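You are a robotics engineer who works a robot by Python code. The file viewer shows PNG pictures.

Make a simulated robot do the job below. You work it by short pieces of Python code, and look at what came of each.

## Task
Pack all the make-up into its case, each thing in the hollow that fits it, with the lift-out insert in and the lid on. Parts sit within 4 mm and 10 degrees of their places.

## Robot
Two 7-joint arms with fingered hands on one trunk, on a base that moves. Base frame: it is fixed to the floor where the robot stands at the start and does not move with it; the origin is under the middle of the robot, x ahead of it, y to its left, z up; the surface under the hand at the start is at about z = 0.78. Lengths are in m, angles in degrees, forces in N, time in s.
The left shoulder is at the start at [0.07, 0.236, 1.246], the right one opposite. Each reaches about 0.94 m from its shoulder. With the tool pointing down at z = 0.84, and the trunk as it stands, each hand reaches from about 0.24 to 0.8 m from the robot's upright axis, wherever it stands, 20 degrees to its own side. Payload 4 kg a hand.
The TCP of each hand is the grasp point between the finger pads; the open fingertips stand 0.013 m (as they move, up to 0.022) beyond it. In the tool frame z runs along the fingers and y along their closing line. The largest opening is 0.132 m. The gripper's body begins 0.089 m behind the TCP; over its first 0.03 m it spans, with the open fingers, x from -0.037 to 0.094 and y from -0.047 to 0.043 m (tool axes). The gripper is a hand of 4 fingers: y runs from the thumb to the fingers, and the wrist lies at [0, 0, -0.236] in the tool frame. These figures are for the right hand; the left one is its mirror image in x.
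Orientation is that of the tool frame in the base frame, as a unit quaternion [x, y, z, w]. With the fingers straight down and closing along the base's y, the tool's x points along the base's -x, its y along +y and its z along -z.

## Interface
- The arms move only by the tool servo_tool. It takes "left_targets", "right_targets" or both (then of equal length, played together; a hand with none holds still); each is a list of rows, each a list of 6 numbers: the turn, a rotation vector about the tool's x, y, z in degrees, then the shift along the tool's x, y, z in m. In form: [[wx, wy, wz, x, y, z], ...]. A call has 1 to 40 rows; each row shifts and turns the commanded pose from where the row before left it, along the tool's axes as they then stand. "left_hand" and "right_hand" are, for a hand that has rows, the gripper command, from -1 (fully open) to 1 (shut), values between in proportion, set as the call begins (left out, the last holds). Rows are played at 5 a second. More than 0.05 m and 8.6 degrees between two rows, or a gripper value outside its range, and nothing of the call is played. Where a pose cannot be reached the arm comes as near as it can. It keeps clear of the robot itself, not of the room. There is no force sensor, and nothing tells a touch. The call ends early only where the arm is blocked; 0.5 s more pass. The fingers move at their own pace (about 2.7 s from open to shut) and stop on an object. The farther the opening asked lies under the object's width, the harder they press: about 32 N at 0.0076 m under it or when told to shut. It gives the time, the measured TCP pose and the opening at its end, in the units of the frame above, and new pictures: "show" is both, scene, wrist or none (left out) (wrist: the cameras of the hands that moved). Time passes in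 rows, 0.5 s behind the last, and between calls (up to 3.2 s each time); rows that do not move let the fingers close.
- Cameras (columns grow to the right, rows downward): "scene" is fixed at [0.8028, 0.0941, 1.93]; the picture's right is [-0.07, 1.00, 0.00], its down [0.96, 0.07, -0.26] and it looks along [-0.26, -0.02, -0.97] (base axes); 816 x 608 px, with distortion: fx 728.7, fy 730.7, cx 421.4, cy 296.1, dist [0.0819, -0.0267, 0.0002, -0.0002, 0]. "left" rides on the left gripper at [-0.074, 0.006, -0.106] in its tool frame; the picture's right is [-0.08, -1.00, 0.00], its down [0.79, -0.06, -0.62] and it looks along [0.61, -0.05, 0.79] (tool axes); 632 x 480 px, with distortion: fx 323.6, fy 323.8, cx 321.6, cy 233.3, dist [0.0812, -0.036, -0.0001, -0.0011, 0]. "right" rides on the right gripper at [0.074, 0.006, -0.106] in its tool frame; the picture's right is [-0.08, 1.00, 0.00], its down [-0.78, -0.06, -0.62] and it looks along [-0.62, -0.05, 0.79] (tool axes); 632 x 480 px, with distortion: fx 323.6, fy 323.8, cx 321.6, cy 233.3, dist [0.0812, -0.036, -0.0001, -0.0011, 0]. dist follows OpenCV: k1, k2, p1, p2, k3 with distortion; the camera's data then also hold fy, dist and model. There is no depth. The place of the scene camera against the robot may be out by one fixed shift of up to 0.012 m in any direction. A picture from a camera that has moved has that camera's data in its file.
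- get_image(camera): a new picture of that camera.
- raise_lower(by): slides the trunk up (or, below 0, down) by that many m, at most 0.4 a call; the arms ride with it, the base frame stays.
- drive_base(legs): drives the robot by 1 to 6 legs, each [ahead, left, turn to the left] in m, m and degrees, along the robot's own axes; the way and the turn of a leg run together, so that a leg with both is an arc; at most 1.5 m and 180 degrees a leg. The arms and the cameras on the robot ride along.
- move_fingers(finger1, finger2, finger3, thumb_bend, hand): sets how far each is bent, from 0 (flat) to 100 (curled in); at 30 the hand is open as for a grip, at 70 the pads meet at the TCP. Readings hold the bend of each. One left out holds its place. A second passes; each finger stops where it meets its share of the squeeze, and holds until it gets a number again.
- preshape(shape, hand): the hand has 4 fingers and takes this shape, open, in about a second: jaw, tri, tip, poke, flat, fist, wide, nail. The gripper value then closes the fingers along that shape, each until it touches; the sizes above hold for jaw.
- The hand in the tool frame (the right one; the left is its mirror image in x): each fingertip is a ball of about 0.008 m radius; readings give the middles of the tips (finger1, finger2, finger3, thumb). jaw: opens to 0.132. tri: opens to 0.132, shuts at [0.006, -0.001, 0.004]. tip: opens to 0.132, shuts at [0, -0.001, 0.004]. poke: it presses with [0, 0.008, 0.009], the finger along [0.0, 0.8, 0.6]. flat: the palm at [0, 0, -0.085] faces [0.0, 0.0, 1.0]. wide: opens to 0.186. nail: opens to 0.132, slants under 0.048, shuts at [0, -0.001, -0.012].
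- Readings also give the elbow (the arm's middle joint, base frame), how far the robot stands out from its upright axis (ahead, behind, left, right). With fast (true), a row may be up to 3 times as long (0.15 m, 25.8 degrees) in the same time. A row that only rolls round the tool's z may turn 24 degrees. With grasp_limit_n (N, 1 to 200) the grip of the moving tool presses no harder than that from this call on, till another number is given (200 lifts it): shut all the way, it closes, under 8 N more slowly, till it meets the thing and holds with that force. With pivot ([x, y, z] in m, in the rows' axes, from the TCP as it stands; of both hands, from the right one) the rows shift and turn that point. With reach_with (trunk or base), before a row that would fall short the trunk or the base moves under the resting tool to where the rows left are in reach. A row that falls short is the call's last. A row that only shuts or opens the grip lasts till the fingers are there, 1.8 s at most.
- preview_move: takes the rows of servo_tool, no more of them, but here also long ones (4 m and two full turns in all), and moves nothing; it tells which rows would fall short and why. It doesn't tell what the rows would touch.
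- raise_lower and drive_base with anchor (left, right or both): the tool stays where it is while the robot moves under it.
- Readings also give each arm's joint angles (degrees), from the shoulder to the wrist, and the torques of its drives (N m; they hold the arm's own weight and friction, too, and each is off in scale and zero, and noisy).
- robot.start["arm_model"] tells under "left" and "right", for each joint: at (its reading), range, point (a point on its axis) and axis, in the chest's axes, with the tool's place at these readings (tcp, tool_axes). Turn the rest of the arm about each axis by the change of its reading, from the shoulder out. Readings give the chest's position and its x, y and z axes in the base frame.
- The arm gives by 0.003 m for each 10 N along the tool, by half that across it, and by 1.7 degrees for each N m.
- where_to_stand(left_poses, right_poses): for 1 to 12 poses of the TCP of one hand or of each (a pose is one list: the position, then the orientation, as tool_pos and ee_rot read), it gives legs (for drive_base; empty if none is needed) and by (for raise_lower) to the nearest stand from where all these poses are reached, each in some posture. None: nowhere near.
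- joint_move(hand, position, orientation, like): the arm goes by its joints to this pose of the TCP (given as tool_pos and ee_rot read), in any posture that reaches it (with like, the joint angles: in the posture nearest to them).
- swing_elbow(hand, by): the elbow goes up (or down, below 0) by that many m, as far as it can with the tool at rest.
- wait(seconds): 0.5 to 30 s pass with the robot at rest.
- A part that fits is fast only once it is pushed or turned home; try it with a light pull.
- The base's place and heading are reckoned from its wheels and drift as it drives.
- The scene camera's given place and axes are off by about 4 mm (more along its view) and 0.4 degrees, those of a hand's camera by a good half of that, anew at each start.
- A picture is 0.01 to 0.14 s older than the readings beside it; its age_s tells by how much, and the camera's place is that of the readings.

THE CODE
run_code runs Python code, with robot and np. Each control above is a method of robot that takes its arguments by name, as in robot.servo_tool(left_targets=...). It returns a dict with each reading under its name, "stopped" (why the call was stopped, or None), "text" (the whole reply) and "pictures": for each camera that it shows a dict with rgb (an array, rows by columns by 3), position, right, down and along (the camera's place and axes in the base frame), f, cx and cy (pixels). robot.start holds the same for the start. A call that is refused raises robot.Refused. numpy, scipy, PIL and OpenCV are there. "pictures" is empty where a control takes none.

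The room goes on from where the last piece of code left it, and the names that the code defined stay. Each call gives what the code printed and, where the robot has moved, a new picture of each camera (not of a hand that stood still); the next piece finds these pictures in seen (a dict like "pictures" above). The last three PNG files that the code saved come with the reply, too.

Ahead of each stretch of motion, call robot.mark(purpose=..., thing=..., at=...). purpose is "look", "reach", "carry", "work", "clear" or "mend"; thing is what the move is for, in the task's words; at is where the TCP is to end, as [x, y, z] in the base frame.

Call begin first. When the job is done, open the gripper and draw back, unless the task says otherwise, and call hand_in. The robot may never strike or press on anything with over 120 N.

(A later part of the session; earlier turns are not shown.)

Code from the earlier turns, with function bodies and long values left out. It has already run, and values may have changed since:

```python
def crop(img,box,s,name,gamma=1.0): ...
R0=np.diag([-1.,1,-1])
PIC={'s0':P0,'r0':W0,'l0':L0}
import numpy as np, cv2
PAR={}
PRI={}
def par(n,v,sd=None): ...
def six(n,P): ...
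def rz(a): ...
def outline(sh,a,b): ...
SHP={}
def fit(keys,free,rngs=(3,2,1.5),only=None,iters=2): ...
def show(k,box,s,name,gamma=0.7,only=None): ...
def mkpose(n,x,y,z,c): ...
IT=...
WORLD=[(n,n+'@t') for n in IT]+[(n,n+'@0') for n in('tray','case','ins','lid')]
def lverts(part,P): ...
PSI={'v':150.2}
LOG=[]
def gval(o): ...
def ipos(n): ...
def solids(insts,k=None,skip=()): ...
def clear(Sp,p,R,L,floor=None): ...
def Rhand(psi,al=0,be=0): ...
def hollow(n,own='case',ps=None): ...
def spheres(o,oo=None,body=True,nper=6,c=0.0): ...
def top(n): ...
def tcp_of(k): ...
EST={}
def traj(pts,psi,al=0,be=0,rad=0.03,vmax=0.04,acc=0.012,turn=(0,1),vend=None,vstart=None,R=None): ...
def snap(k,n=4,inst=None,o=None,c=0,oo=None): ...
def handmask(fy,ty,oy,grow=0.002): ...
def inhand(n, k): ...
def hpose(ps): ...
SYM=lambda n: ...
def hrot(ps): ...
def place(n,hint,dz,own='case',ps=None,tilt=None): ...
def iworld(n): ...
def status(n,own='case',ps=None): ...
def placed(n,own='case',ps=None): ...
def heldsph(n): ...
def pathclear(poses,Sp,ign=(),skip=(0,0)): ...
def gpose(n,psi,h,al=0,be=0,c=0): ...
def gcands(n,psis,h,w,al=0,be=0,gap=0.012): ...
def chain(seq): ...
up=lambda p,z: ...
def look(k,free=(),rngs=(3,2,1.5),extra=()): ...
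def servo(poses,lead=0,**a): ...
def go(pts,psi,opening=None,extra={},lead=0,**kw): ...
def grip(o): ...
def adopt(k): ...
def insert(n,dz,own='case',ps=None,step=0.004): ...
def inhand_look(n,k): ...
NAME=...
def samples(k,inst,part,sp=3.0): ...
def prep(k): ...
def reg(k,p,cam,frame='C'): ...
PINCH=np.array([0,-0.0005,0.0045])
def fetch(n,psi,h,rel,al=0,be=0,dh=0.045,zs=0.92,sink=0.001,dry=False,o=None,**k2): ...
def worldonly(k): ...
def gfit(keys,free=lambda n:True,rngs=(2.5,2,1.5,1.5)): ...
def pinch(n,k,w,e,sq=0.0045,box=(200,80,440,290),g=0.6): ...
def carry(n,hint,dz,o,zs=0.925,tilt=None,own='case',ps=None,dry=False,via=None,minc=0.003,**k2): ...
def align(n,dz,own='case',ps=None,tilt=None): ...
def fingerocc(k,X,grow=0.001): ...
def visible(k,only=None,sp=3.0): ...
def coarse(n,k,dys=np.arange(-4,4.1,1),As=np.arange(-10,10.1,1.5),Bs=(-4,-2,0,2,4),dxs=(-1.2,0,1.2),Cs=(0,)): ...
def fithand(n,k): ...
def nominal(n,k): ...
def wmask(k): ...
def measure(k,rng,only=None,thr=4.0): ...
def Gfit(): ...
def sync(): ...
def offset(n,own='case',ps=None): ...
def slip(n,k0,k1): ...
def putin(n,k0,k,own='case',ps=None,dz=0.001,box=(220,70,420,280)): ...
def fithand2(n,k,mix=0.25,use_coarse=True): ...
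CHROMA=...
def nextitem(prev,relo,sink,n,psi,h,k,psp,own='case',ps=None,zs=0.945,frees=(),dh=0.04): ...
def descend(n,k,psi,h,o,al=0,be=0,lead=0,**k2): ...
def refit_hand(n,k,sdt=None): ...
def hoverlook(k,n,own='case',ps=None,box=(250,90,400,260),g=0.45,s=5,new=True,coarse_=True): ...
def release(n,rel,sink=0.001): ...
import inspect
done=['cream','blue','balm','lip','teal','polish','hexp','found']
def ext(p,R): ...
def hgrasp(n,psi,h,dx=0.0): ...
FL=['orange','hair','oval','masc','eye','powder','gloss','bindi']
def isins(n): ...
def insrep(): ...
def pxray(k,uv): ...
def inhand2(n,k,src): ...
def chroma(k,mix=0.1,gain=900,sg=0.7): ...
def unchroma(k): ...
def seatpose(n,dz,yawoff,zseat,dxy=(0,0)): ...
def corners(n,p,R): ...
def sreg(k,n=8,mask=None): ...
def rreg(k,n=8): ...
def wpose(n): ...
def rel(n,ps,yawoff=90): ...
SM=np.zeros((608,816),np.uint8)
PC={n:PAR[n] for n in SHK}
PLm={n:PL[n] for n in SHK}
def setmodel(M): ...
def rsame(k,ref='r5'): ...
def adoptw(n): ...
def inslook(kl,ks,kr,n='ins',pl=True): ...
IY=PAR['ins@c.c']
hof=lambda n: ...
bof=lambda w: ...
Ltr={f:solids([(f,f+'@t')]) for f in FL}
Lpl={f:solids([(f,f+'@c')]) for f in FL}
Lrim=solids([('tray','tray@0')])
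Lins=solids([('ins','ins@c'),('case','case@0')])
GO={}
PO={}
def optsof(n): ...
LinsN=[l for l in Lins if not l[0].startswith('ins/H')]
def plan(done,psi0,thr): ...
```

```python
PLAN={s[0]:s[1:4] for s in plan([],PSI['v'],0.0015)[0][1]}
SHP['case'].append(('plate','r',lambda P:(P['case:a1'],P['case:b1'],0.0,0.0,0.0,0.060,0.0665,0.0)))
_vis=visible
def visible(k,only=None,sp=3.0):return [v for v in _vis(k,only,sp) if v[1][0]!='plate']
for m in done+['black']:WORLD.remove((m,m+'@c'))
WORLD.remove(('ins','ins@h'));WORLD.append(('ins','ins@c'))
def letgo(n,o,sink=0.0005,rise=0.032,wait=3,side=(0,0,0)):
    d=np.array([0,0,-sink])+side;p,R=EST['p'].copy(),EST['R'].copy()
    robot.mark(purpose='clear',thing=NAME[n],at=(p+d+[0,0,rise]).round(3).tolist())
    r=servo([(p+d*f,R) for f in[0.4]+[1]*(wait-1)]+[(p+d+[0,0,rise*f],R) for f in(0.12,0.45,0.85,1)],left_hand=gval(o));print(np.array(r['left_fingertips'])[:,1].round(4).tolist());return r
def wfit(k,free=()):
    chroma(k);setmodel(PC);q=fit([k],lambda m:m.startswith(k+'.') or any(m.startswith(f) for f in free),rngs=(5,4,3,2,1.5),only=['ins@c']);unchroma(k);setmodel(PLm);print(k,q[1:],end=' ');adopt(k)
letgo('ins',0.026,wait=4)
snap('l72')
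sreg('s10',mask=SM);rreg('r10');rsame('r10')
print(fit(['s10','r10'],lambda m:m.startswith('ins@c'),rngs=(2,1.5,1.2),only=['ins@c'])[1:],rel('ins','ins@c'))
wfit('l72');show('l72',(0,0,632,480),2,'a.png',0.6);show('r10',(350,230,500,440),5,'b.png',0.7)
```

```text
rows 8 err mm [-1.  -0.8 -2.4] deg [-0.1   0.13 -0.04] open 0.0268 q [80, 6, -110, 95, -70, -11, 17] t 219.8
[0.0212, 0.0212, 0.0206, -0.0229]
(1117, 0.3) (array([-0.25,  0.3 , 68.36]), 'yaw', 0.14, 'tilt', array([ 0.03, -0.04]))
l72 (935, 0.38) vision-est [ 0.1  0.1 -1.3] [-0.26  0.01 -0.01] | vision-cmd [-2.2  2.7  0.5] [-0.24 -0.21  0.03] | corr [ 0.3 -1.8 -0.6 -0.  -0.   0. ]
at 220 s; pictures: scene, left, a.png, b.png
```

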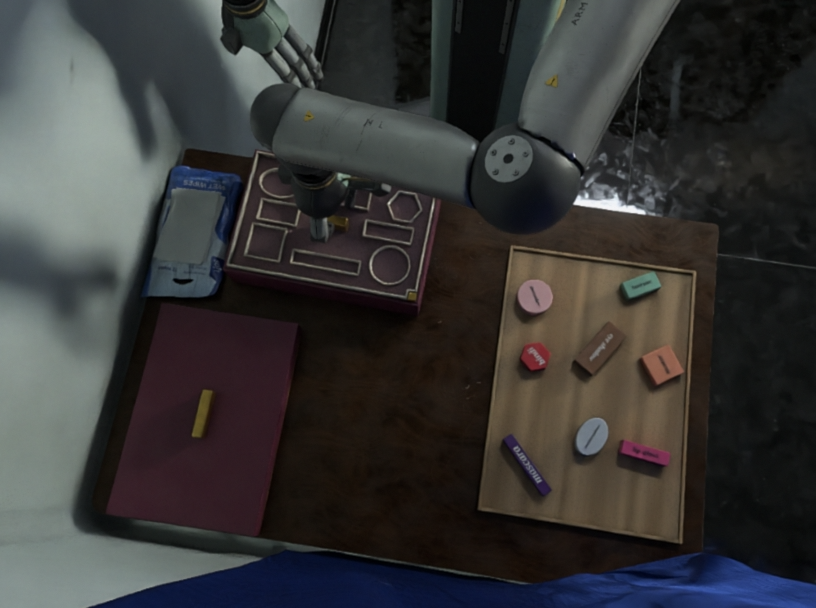

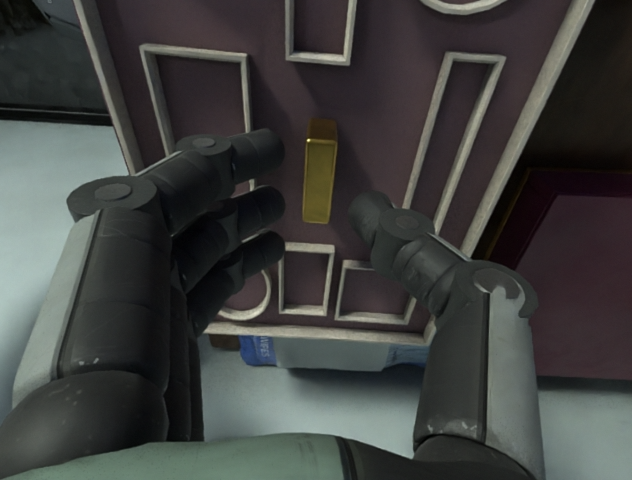

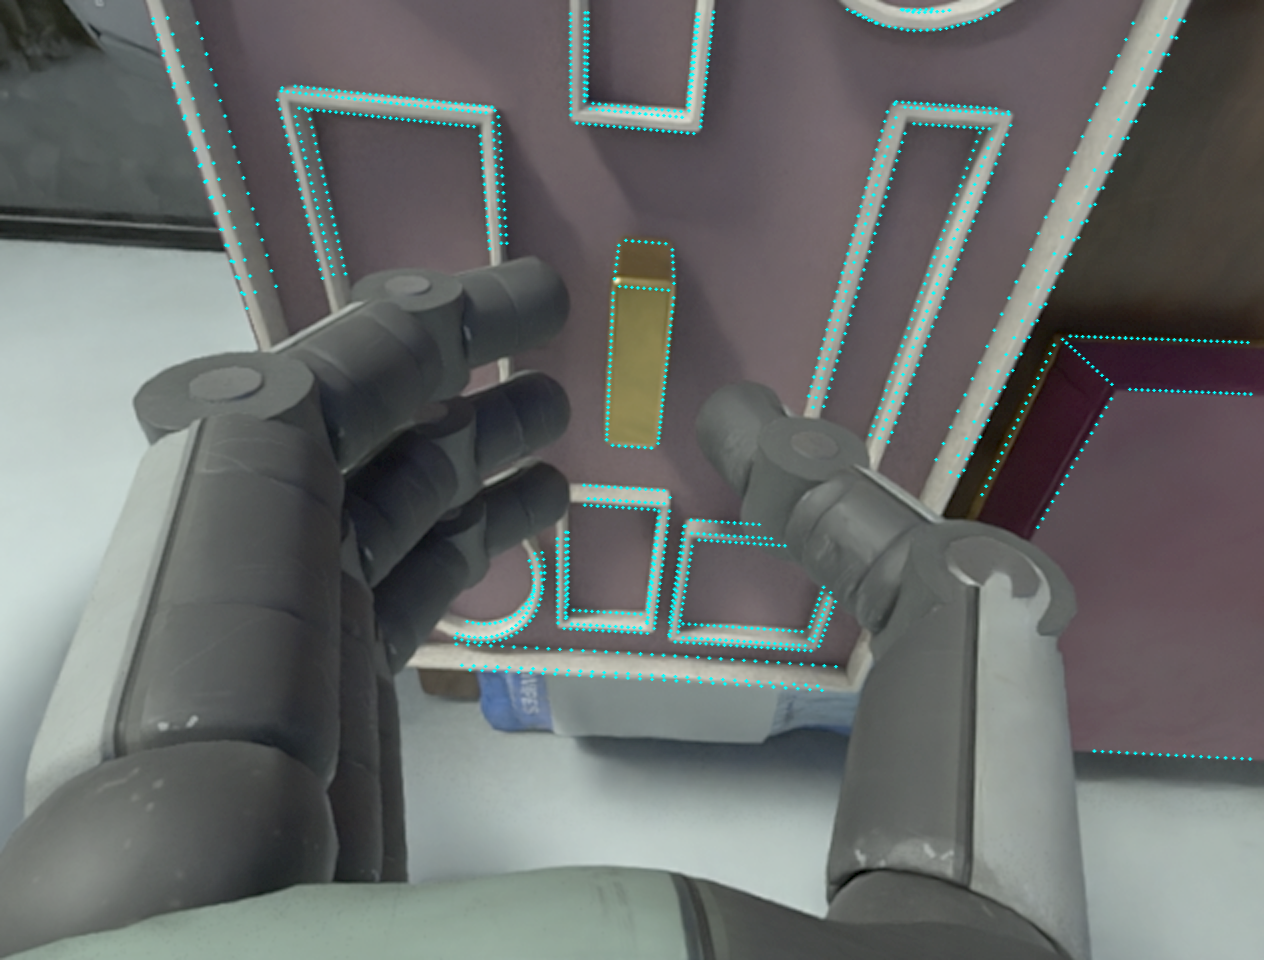

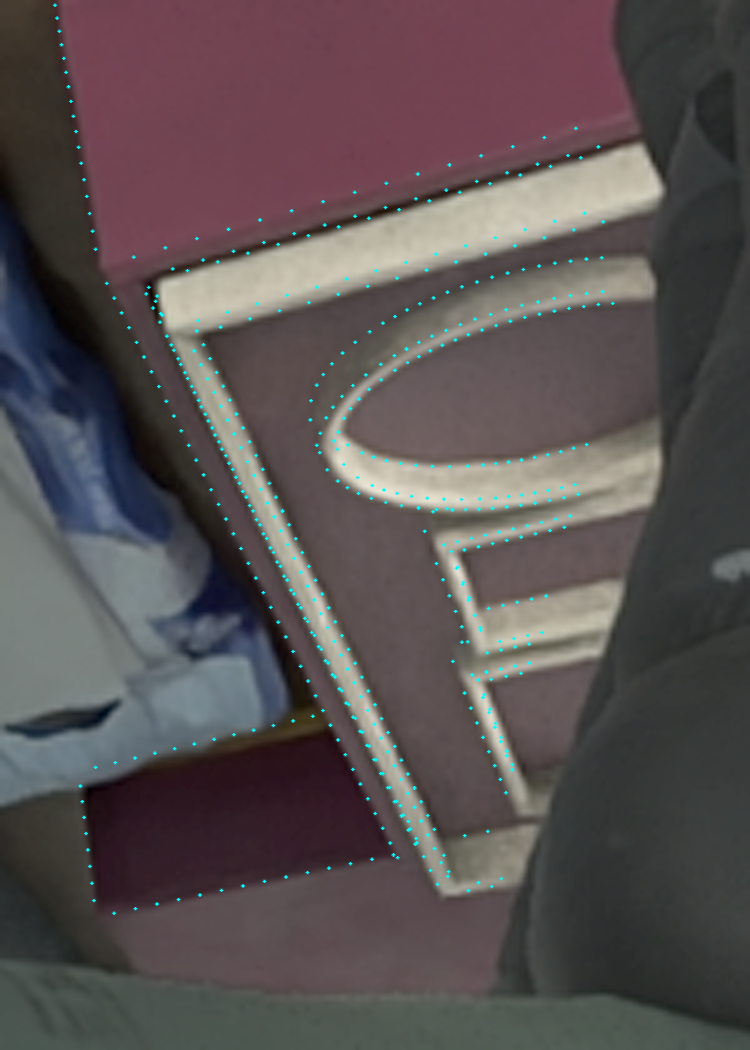

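```python
G_={}
def ffetch(n,k,gap=0.012,dh=0.035,zs=0.925,frees=()):
    psi,psp,w=PLAN[n];w=w/1000;h=hof(n);be=bof(w);G_[n]=dict(psi=psi,psp=psp,w=w,h=h,be=be,gap=gap)
    sync();pg,Rg=gpose(n,psi,h,0,be);hv=pg+[0,0,dh];pp=hollow(n,'ins','ins@c')[0]+[0,0,h+0.008]
    t=chain([(up(EST['p'],zs),PSI['v'],0,0),(up(pg,0.89),psi,0,0),(pg,psi,0,0),(up(pg,zs),psi,0,0),(up(pp,zs),psp,0,0),(pp,psp,0,0)]);assert t.startswith('every'),t
    kw=dict(be=be,rad=[(0.02,0.06),(0.10,0.05)],turn=(0.02,-0.02),vstart=(0.012,0.012),vend=(0.008,0.006))
    pts=[up(EST['p'],max(zs,EST['p'][2]+0.005)),up(pg,0.90),hv]
    poses=traj(pts,psi,**kw)[0];a=pathclear(poses,spheres(w+gap));b=pathclear(poses,spheres(0.02));print(a[0],a[1][1],'|',round(b[1][0]*1e3,1),b[1][1]);assert a[1][0]>0.004 and b[1][0]>0.004
    robot.mark(purpose='reach',thing=NAME[n],at=pg.round(3).tolist())
    go(pts,psi,opening=w+gap,**kw)
    old=ipos(n),PAR[n+'@t.c'];look(k,[n+'@t.']+list(frees),rngs=(4,3,2,1.5));print(ipos(n).round(4),round(PAR[n+'@t.c'],1),'was',old[0].round(4),round(old[1],1));show(k,(120,10,520,300),2.4,'a.png',0.6)
    G_[n]['psi']=psi+(PAR[n+'@t.c']-old[1] if SYM(n) else 0)
ffetch('eye','l73')
```

```text
36 42 47 44 46 40 38 47 50 50 50 50 50 50 50 35 29 25 eye/body:3 | 15.8 ins/handle:2
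rows 18 err mm [ 0.5 -0.2  0.5] deg [-0.14  0.02  0.28] open 0.0949 q [78, 70, -123, 102, -48, -12, -75] t 224.4
l73 (504, 0.22) vision-est [ 0.  -0.6  1.2] [-0.07  0.02  0.43] | vision-cmd [0.2 0.4 0.8] [-0.22 -0.17  0.16] | corr [-0.3  0.7  1.   0.  -0.  -0. ]
[0.5699 0.3471 0.7885] -38.9 was [0.5697 0.3469 0.7885] -39.1
at 224 s; pictures: scene, left, a.png
```

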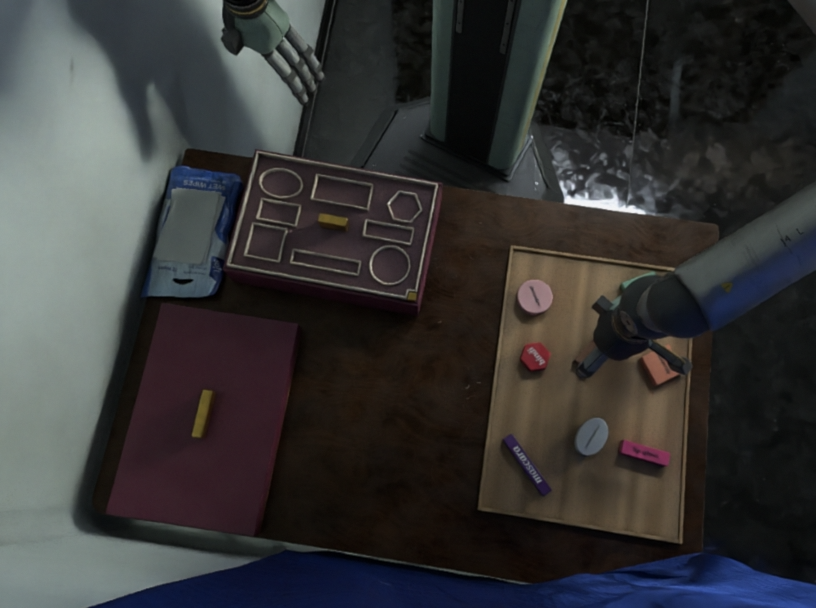

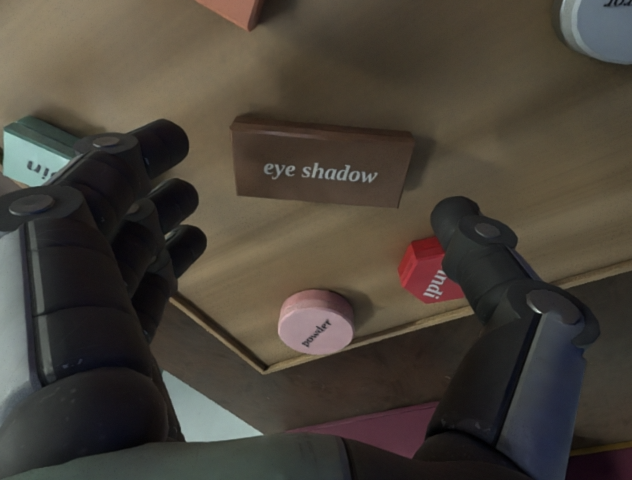

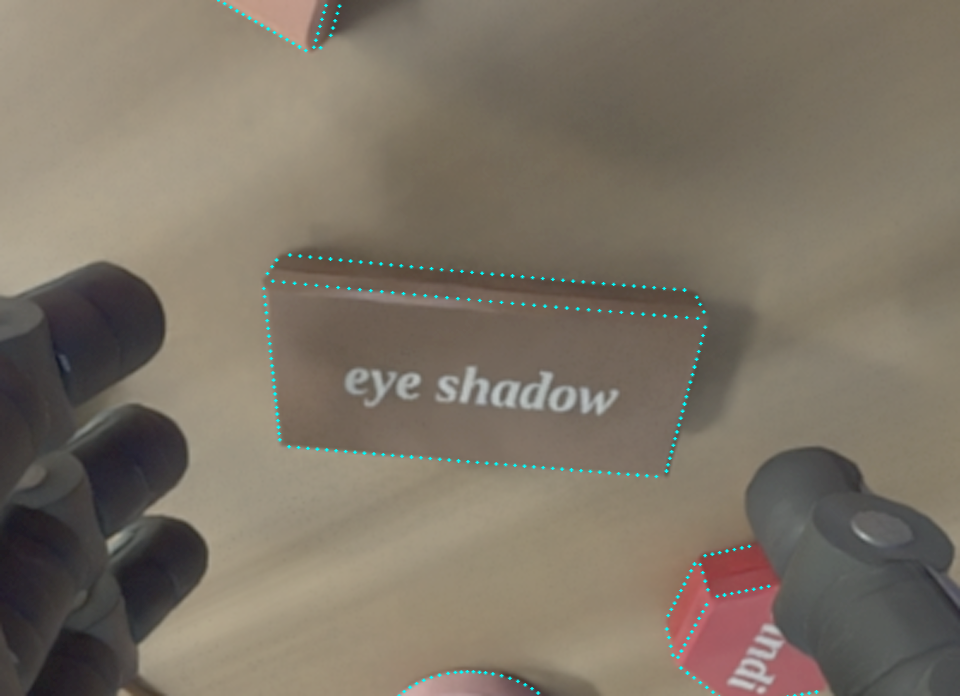

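```python
def tipsw(r=None):
    r=r or LOG[-1];return EST['p']+np.array(r['left_fingertips'])@EST['R'].T
def fdescend(n,k0,k):
    g=G_[n];pg,Rg=gpose(n,g['psi'],g['h']+0.001,0,g['be'])
    r=go([up(pg,EST['p'][2]-0.010),pg],g['psi'],be=g['be'],rad=0.007,acc=0.007,vend=(0.005,0.004))
    look(k,[n+'@t.']);old={m:PAR[m] for m in PAR if m.startswith(n+':')}
    q=fit([k0,k],lambda m:m.startswith(n+':') or m.startswith(n+'@t.'),rngs=(2,1.5,1.2),only=[n+'@t']);print({m:(round(v*1e3,1),round(PAR[m]*1e3,1)) for m,v in old.items()})
    W=tipsw();H=EST['R']@R0.T;print('tips rel. item (hand x,y) / height',np.c_[((W-ipos(n))@rz(g['psi']))[:,:2],W[:,2]-PAR['ZT']].__mul__(1e3).round(1).tolist());show(k,(120,40,520,330),2.4,'a.png',0.6)
def fpinch(n,k,sq=0.004,rows=5,h=None):
    g=G_[n];h=h or min(hof(n),0.0135);W=tipsw();mid=(W[1]+W[3])/2
    nom=EST['p']+EST['R']@PINCH;mid=np.r_[nom[:2],(mid[2]+nom[2])/2];d=ipos(n)+[0,0,h]-mid
    d[:2]*=0.7 if np.hypot(*d[:2])>0.0007 else 0;print('shift',(d*1e3).round(1))
    r=servo([(EST['p']+d*f,EST['R']) for f in[0.7]+[1]*(rows-1)],left_hand=gval(g['w']-sq));print(np.array(r['left_fingertips'])[:,1].round(4).tolist())
    snap(k);ps=inhand(n,k);WORLD.remove((n,n+'@t'));WORLD.append((n,ps));PIC[k]['inst']=list(WORLD)
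    q=fit([k],lambda m:m.startswith(k+'.'),rngs=(3,2,1.5),only=worldonly(k));print(k,q[1:],end=' ');adopt(k);refit_hand(n,k,1.5);print('tip heights',((tipsw()[:,2]-PAR['ZT'])*1e3).round(1));show(k,(120,60,520,330),2.4,'a.png',0.6)
fdescend('eye','l73','l74')
```

```text
rows 6 err mm [-0.   0.5 -1.5] deg [-0.04  0.07 -0.38] open 0.0949 q [73, 66, -124, 97, -43, -12, -76] t 225.9
l74 (417, 0.25) vision-est [-1.2 -0.2 -0.5] [-0.17  0.14 -0.23] | vision-cmd [-0.9  0.   0.3] [-0.39 -0.02 -0.07] | corr [-0.3  0.2  0.6 -0.   0.   0. ]
{'eye:a1': (np.float64(42.1), np.float64(42.0)), 'eye:hb': (np.float64(14.6), np.float64(14.9)), 'eye:b1': (np.float64(18.0), np.float64(17.9))}
tips rel. item (hand x,y) / height [[21.2, 57.4, 10.9], [-0.1, 57.1, 12.5], [-23.9, 56.2, 11.8], [-1.3, -56.1, 10.9]]
at 226 s; pictures: scene, left, a.png
```

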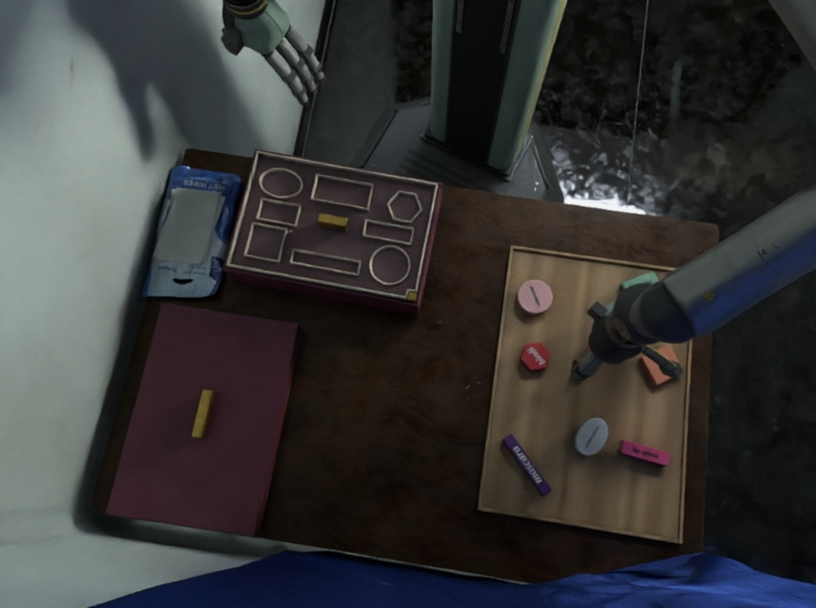

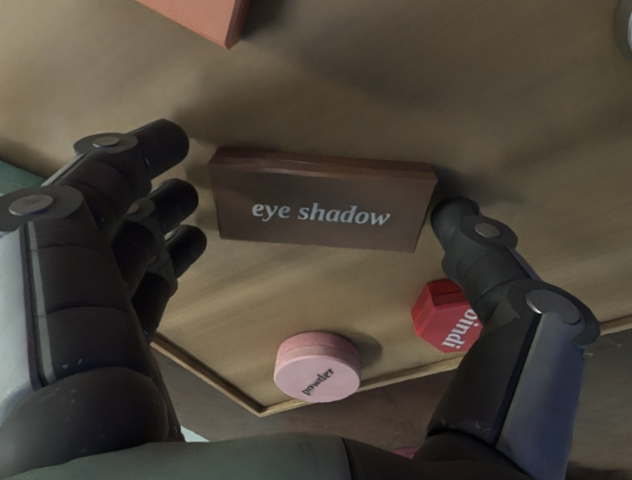

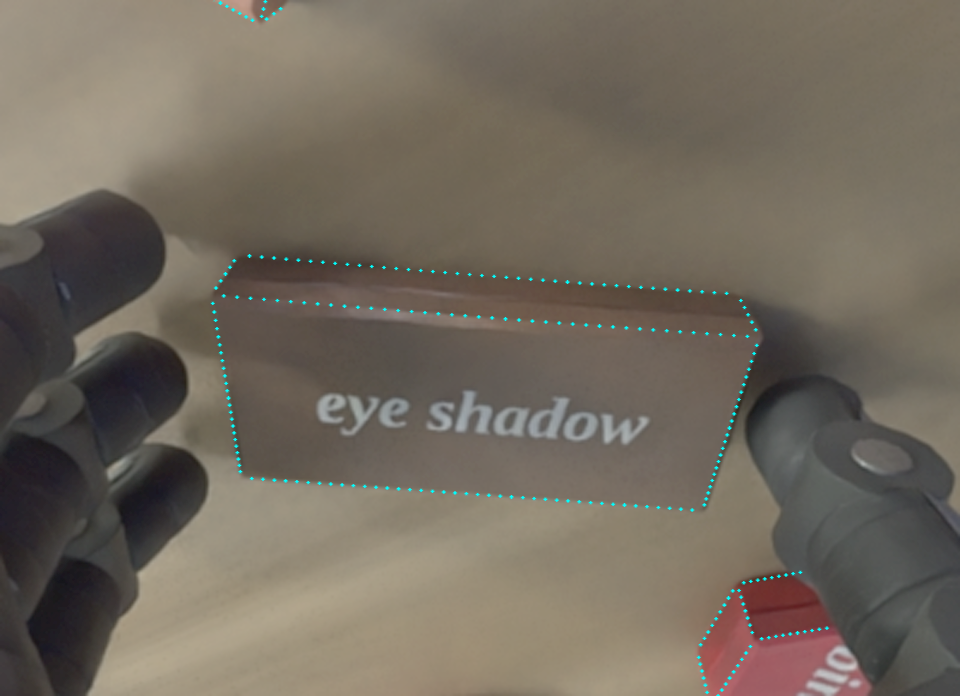

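```python
fpinch('eye','l75',h=0.0105)
```

```text
shift [ 0.8  0.3 -0.9]
rows 5 err mm [ 0.9  1.1 -0.9] deg [ 0.13 -0.07  0.01] open 0.0784 q [73, 66, -124, 97, -43, -12, -76] t 228.2
[0.0479, 0.049, 0.0433, -0.0503]
l75 (258, 0.4) vision-est [0.1 1.  0.4] [-0.06 -0.14  0.07] | vision-cmd [-0.7  1.   0.7] [-0.45 -0.16  0.  ] | corr [ 1.1  0.5  0.9 -0.  -0.   0. ]
(107, 0.19) [ -0.5   -1.38 -15.08  -1.    -0.18 -89.89] -> [ -0.07   0.5  -15.13  -1.86   0.21 -89.74]
tip heights [10.6 11.1 10.8 10.3]
at 228 s; pictures: scene, left, a.png
```

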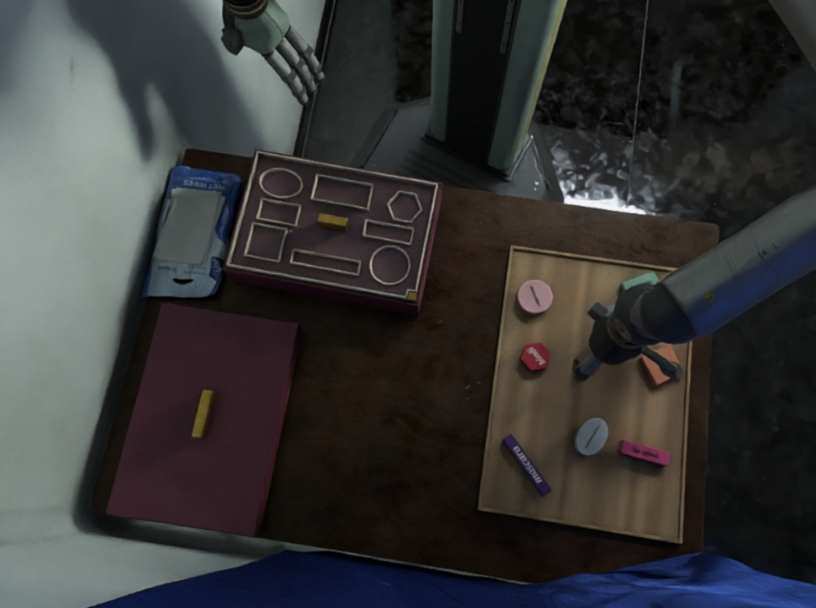

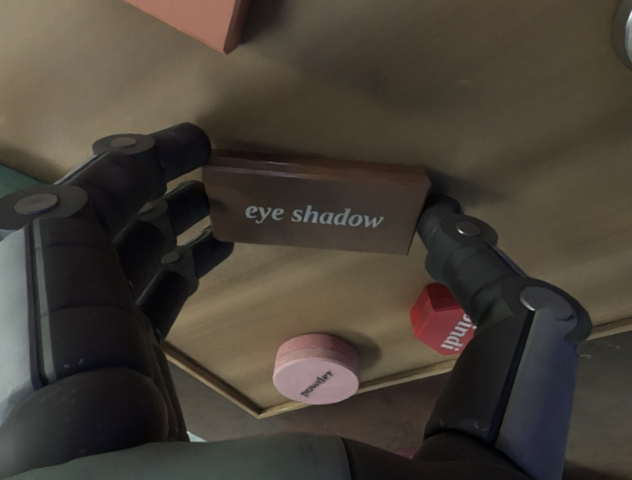

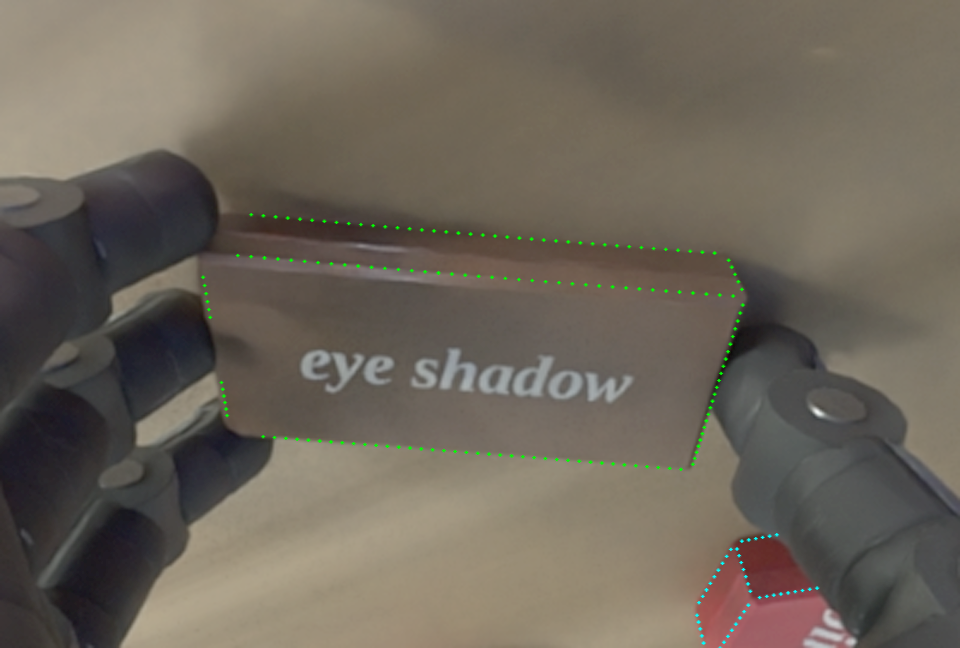

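```python
OW=dict(own='ins',ps='ins@c')
def fcarry(n,dz=0.0125,zs=0.925,**k2):
    g=G_[n];sync()
    return carry(n,g['psp'],dz,g['w'],zs=zs,rad=[(0.07,0.10),(0.06,0.025)],vend=(0.007,0.005),**OW,**k2)
def fhover(k,n,coarse_=False,box=(170,90,470,300),g=0.55,new=True,rngs=(3,2.5,2,1.5,1.2)):
    if new:snap(k)
    wfit(k);h=n+'@h'
    if coarse_:fithand2(n,k,CHROMA[n])
    else:fithand2(n,k,CHROMA[n],False)
    wmask(k);print(fit([k],lambda m:m.startswith(h),rngs=(2,1.5,1.2),only=[h])[1:],hpose(h))
    if IT[n][0]!='c':PRI[h+'.c']=(PAR[h+'.c'],3)
    status(n,**OW);show(k,box,4,'a.png',g)
fcarry('eye');fhover('l76','eye')
```

```text
psi -7.4 hand 27 27 35 50 50 50 50 50 50 50 49 50 50 35 34 41 32 17 12 8 ins/Heye:3 | item 36 36 38 50 50 50 50 50 50 50 49 48 48 41 30 31 30 16 10 6 ins/Heye:9
rows 20 err mm [ 1.3 -0.5 -0.8] deg [0.13 0.32 0.26] open 0.079 q [80, -1, -117, 97, -66, -13, -64] t 233.4
l76 (997, 0.48) vision-est [0.1 0.5 0.1] [0.08 0.28 0.24] | vision-cmd [-1.9  2.5  0.2] [-0.06  0.09 -0.03] | corr [-1.2  0.3  0.9 -0.   0.1  0. ]
(143, 0.26) [  0.55   0.44 -15.1   -0.71   0.65 -90.93]
(142, 0.21) [  0.49   0.49 -15.2   -1.52   0.71 -90.49]
eye bottom - hollow mm [ 0.53  0.41 12.54] yaw err -0.5 tilt [ 0.7 -0.5]
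at 233 s; pictures: scene, left, a.png
```

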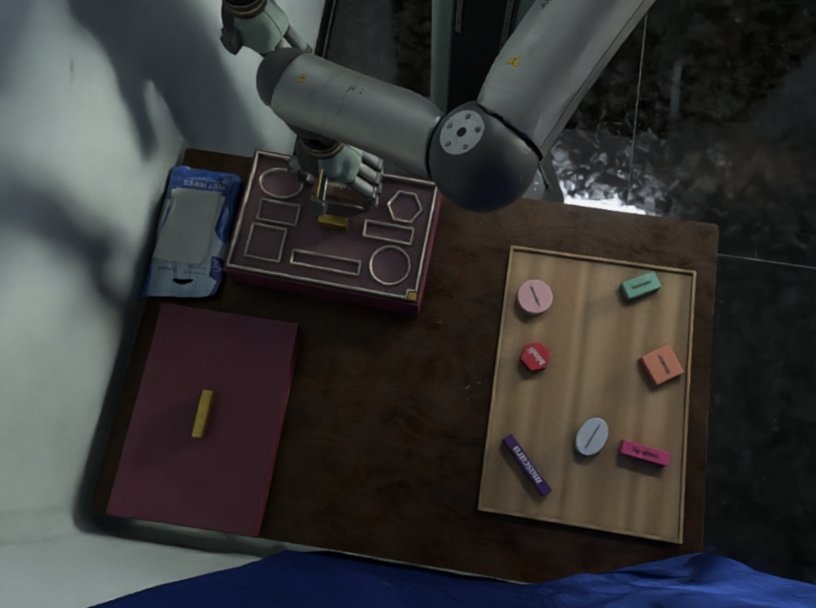

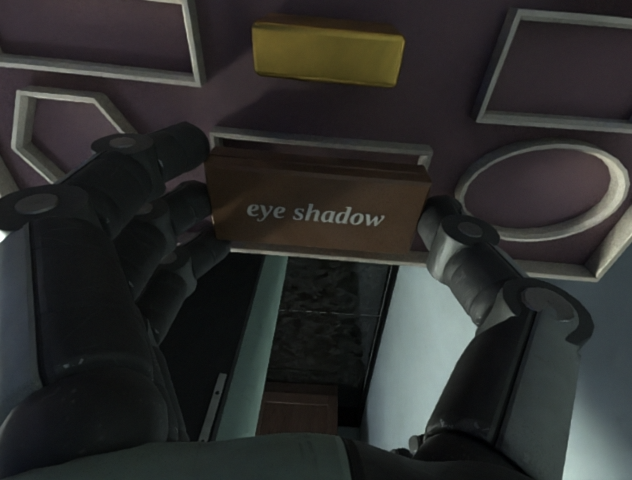

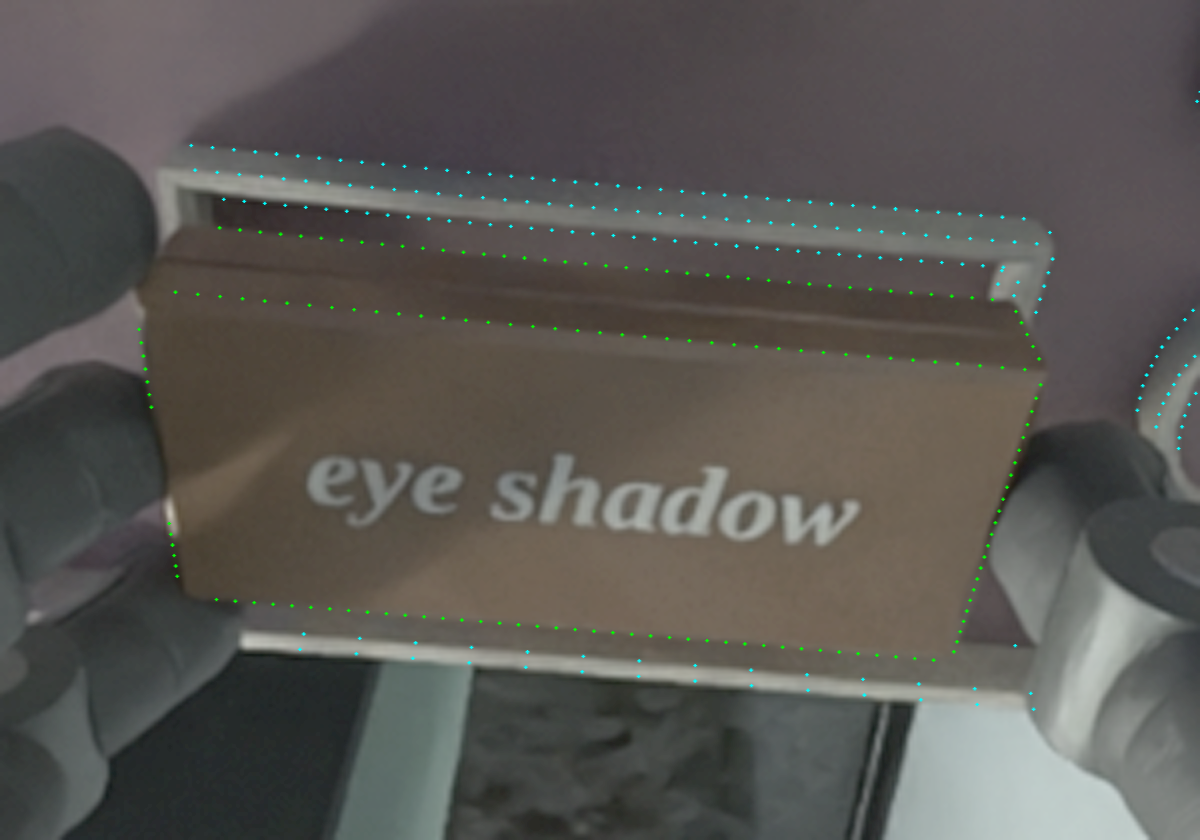

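```python
def fput(n,k0,k,dz=None,box=(170,90,470,300)):
    t,R=iworld(n);tip=(tipsw()[:,2]-t[2]);dz=dz or max(0.001,0.0064+0.008+0.0003-np.sort(tip)[:3].mean());print('tips above bottom',(tip*1e3).round(1),'dz',round(dz*1e3,1))
    insert(n,dz,step=0.003,**OW);snap(k);wfit(k);status(n,**OW);show(k,box,4,'b.png',0.55);return slip(n,k0,k)
fput('eye','l76','l77')
```

```text
tips above bottom [11.4 11.9 12.5  9.9] dz 3.6
rows 5 err mm [-0.2 -1.4 -0.9] deg [ 0.26 -0.43 -0.03] open 0.079 q [79, -2, -118, 96, -66, -14, -64] t 234.7
l77 (871, 0.5) vision-est [0.2 0.1 0.7] [ 0.24 -0.41  0.03] | vision-cmd [-1.7  2.6  0.9] [ 0.18 -0.32 -0.  ] | corr [-1.7  0.5  0.9  0.   0.  -0. ]
eye bottom - hollow mm [0.29 0.2  4.3 ] yaw err 0.03 tilt [ 0.3 -0.7]
slip px [ 0.  -0.3] ncc 0.67
at 235 s; pictures: scene, left, b.png
```

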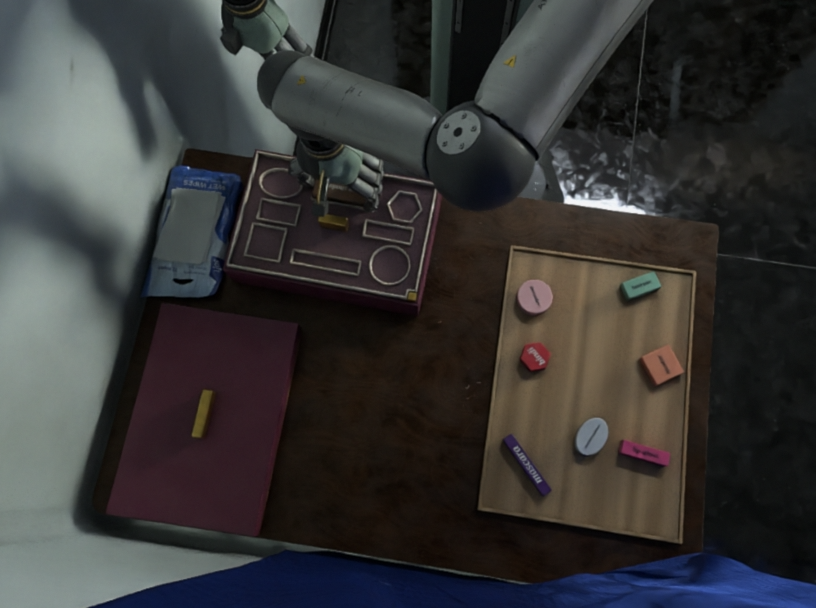

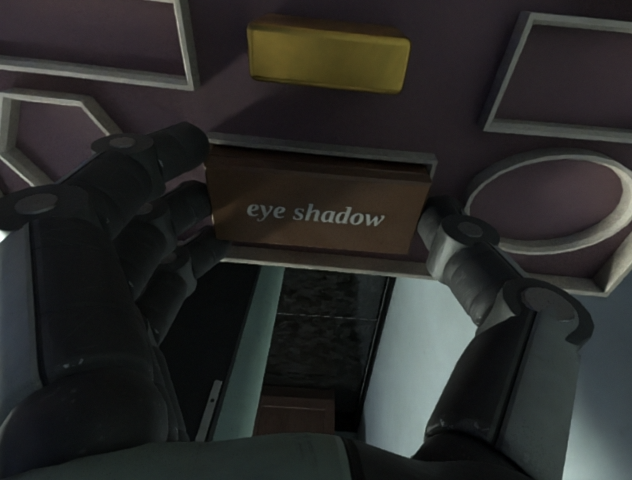

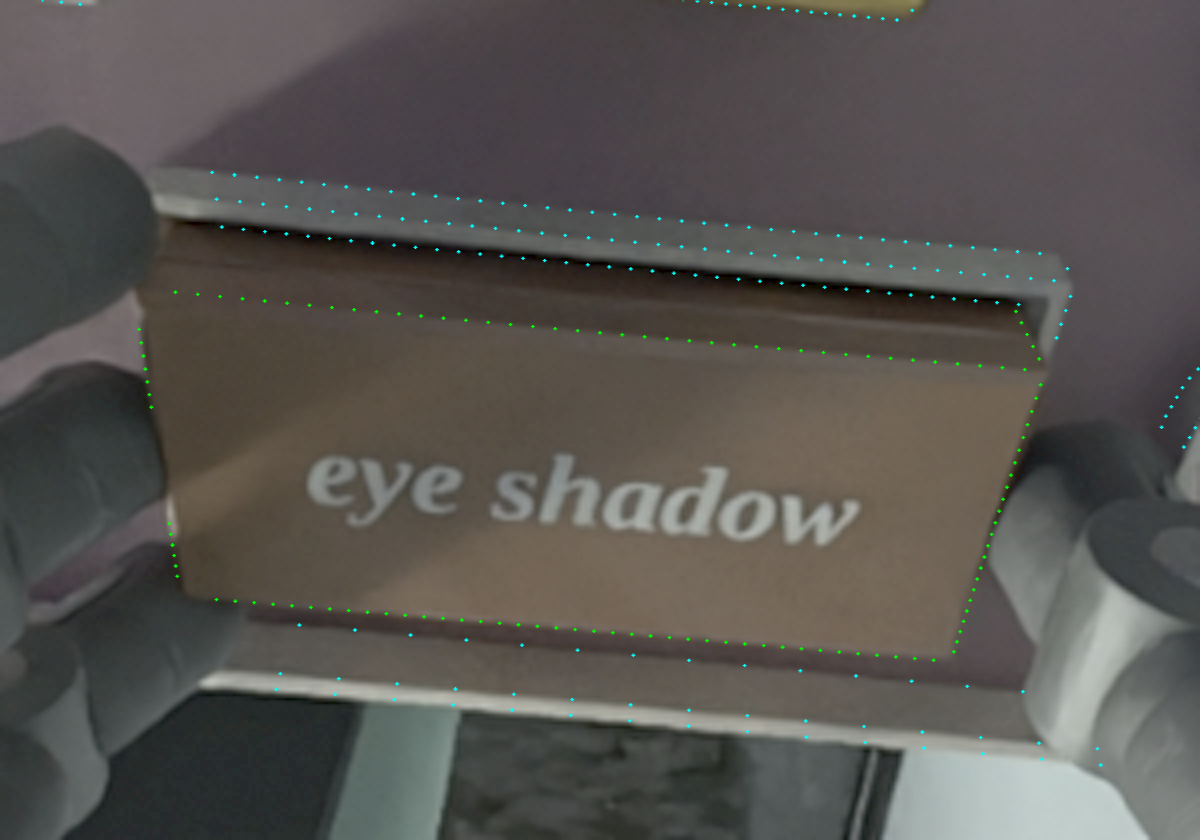

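```python
def fdone(n,k,rel_=0.007,sink=0.001,wait=4,box=(170,60,470,300),**kw):
    g=G_[n];placed(n,**OW);letgo(n,g['w']+rel_,sink,wait=wait,**kw);snap(k);wfit(k)
    ps=n+'@c';hp,hy=hollow(n,**OW);par(ps+'.a',0,1.5);par(ps+'.b',0,1.5);PRI[ps+'.z']=(hp[2],0.003)
    if not SYM(n):PRI[ps+'.c']=(PAR[ps+'.c'],0.01)
    q=fit([k],lambda m:m.startswith(ps),rngs=(3,2,1.5,1.2),only=[ps]);s_=six(ps,PAR);sy=SYM(n) or 1e-9
    print(n,q[1:],'rel. hollow mm',((s_[:3]-hp)*1e3).round(1),'tilt',s_[3:5].round(1),'yaw',round((s_[5]-hy+sy/2)%sy-sy/2,1));show(k,box,4,'b.png',0.55)
fdone('eye','l78')
```

```text
rows 8 err mm [ 0.1 -1.7 -0.2] deg [-0.1  -0.13 -0.05] open 0.0877 q [82, -1, -115, 100, -69, -12, -61] t 237.6
[0.0529, 0.0541, 0.0535, -0.0552]
l78 (1268, 0.43) vision-est [-0.6 -0.8 -0.8] [-0.14  0.05 -0.02] | vision-cmd [-2.5  1.8  0.1] [ 0.04 -0.27 -0.02] | corr [-0.  -1.  -0.1 -0.  -0.  -0. ]
eye (128, 0.16) rel. hollow mm [-0.2 -0.6  0.7] tilt [0.1 1.2] yaw -0.9
at 238 s; pictures: scene, left, b.png
```

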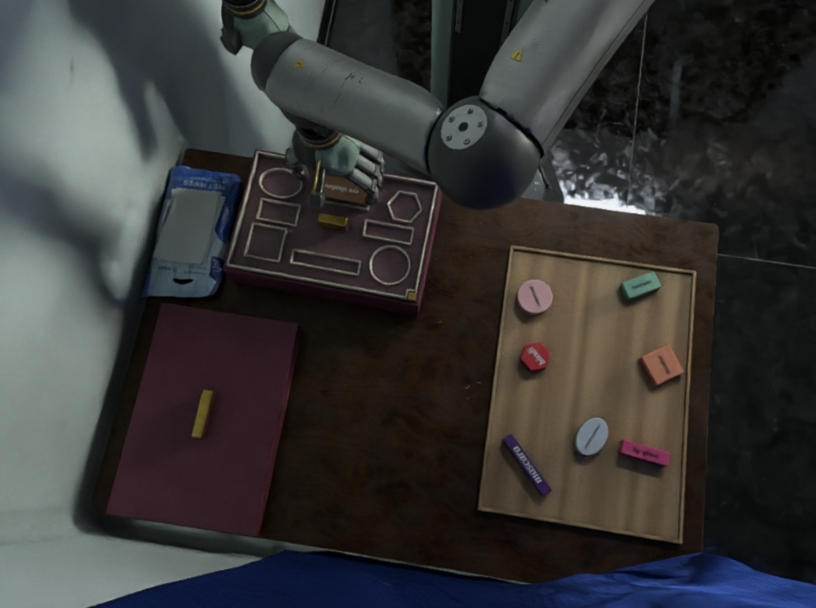

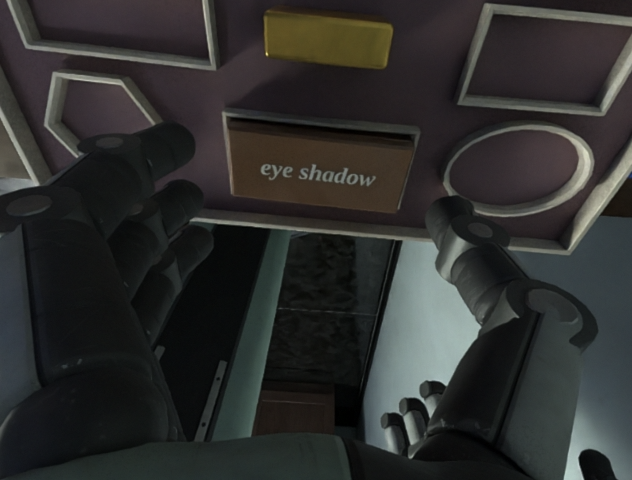

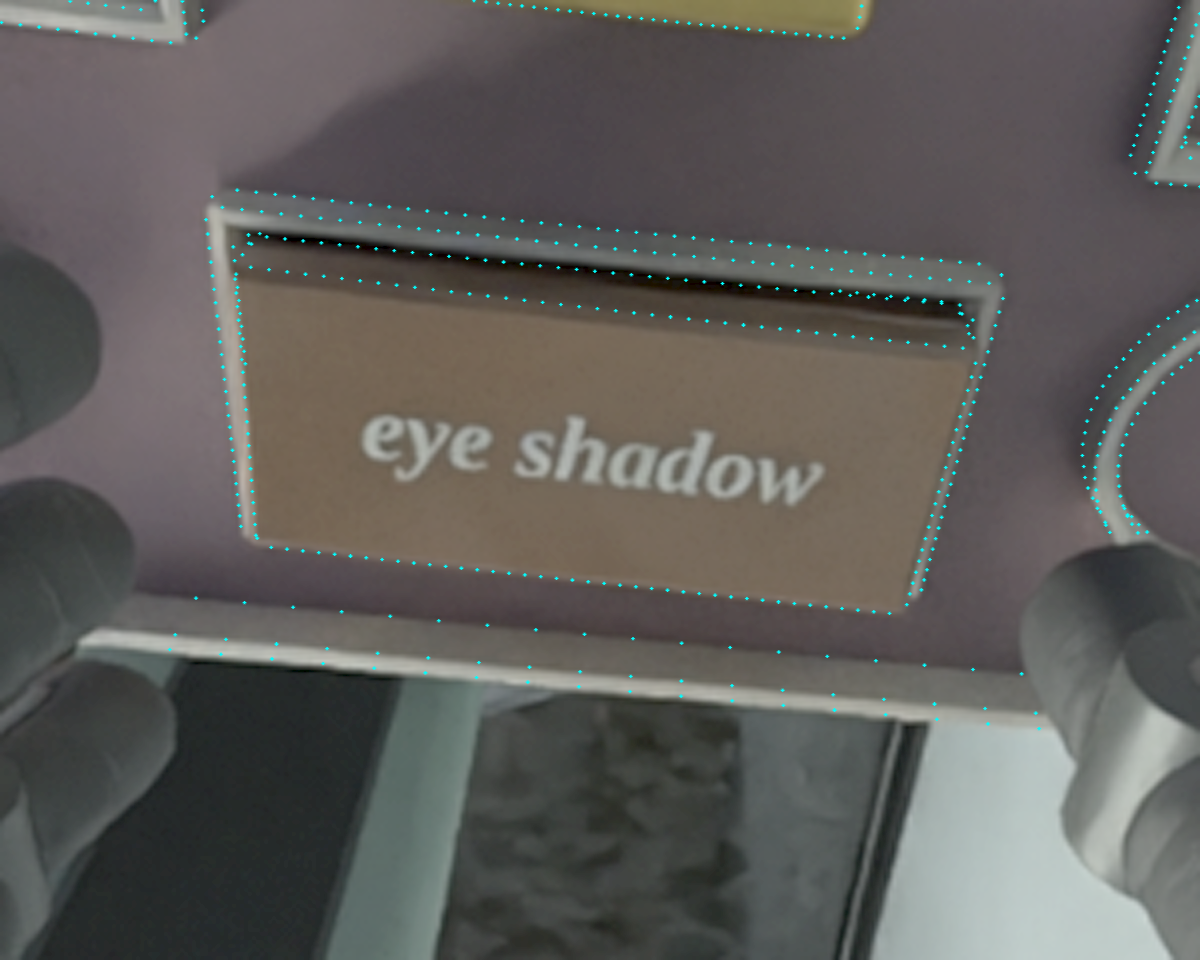

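```python
ffetch('masc','l79',gap=0.013);crop(PIC['l79']['rgb'],(260,40,380,260),5,'b.png',0.55)
```

```text
24 28 30 27 29 46 39 36 39 50 50 50 50 50 50 50 36 30 26 eye/body:3 | 24.1 eye/body:3
rows 19 err mm [ 0.3 -0.2 -1.2] deg [ 0.03 -0.04  0.02] open 0.0296 q [77, 34, -124, 51, -54, 15, -92] t 242.5
l79 (403, 0.44) vision-est [ 1.3  0.4 -0.4] [-0.03  0.02 -0.02] | vision-cmd [0.9 0.5 0.3] [-0.17 -0.16 -0.28] | corr [-0.   0.9  0.3  0.  -0.   0. ]
[0.7544 0.2384 0.7885] 38.1 was [0.7536 0.2387 0.7885] 38.3
at 243 s; pictures: scene, left, a.png, b.png
```

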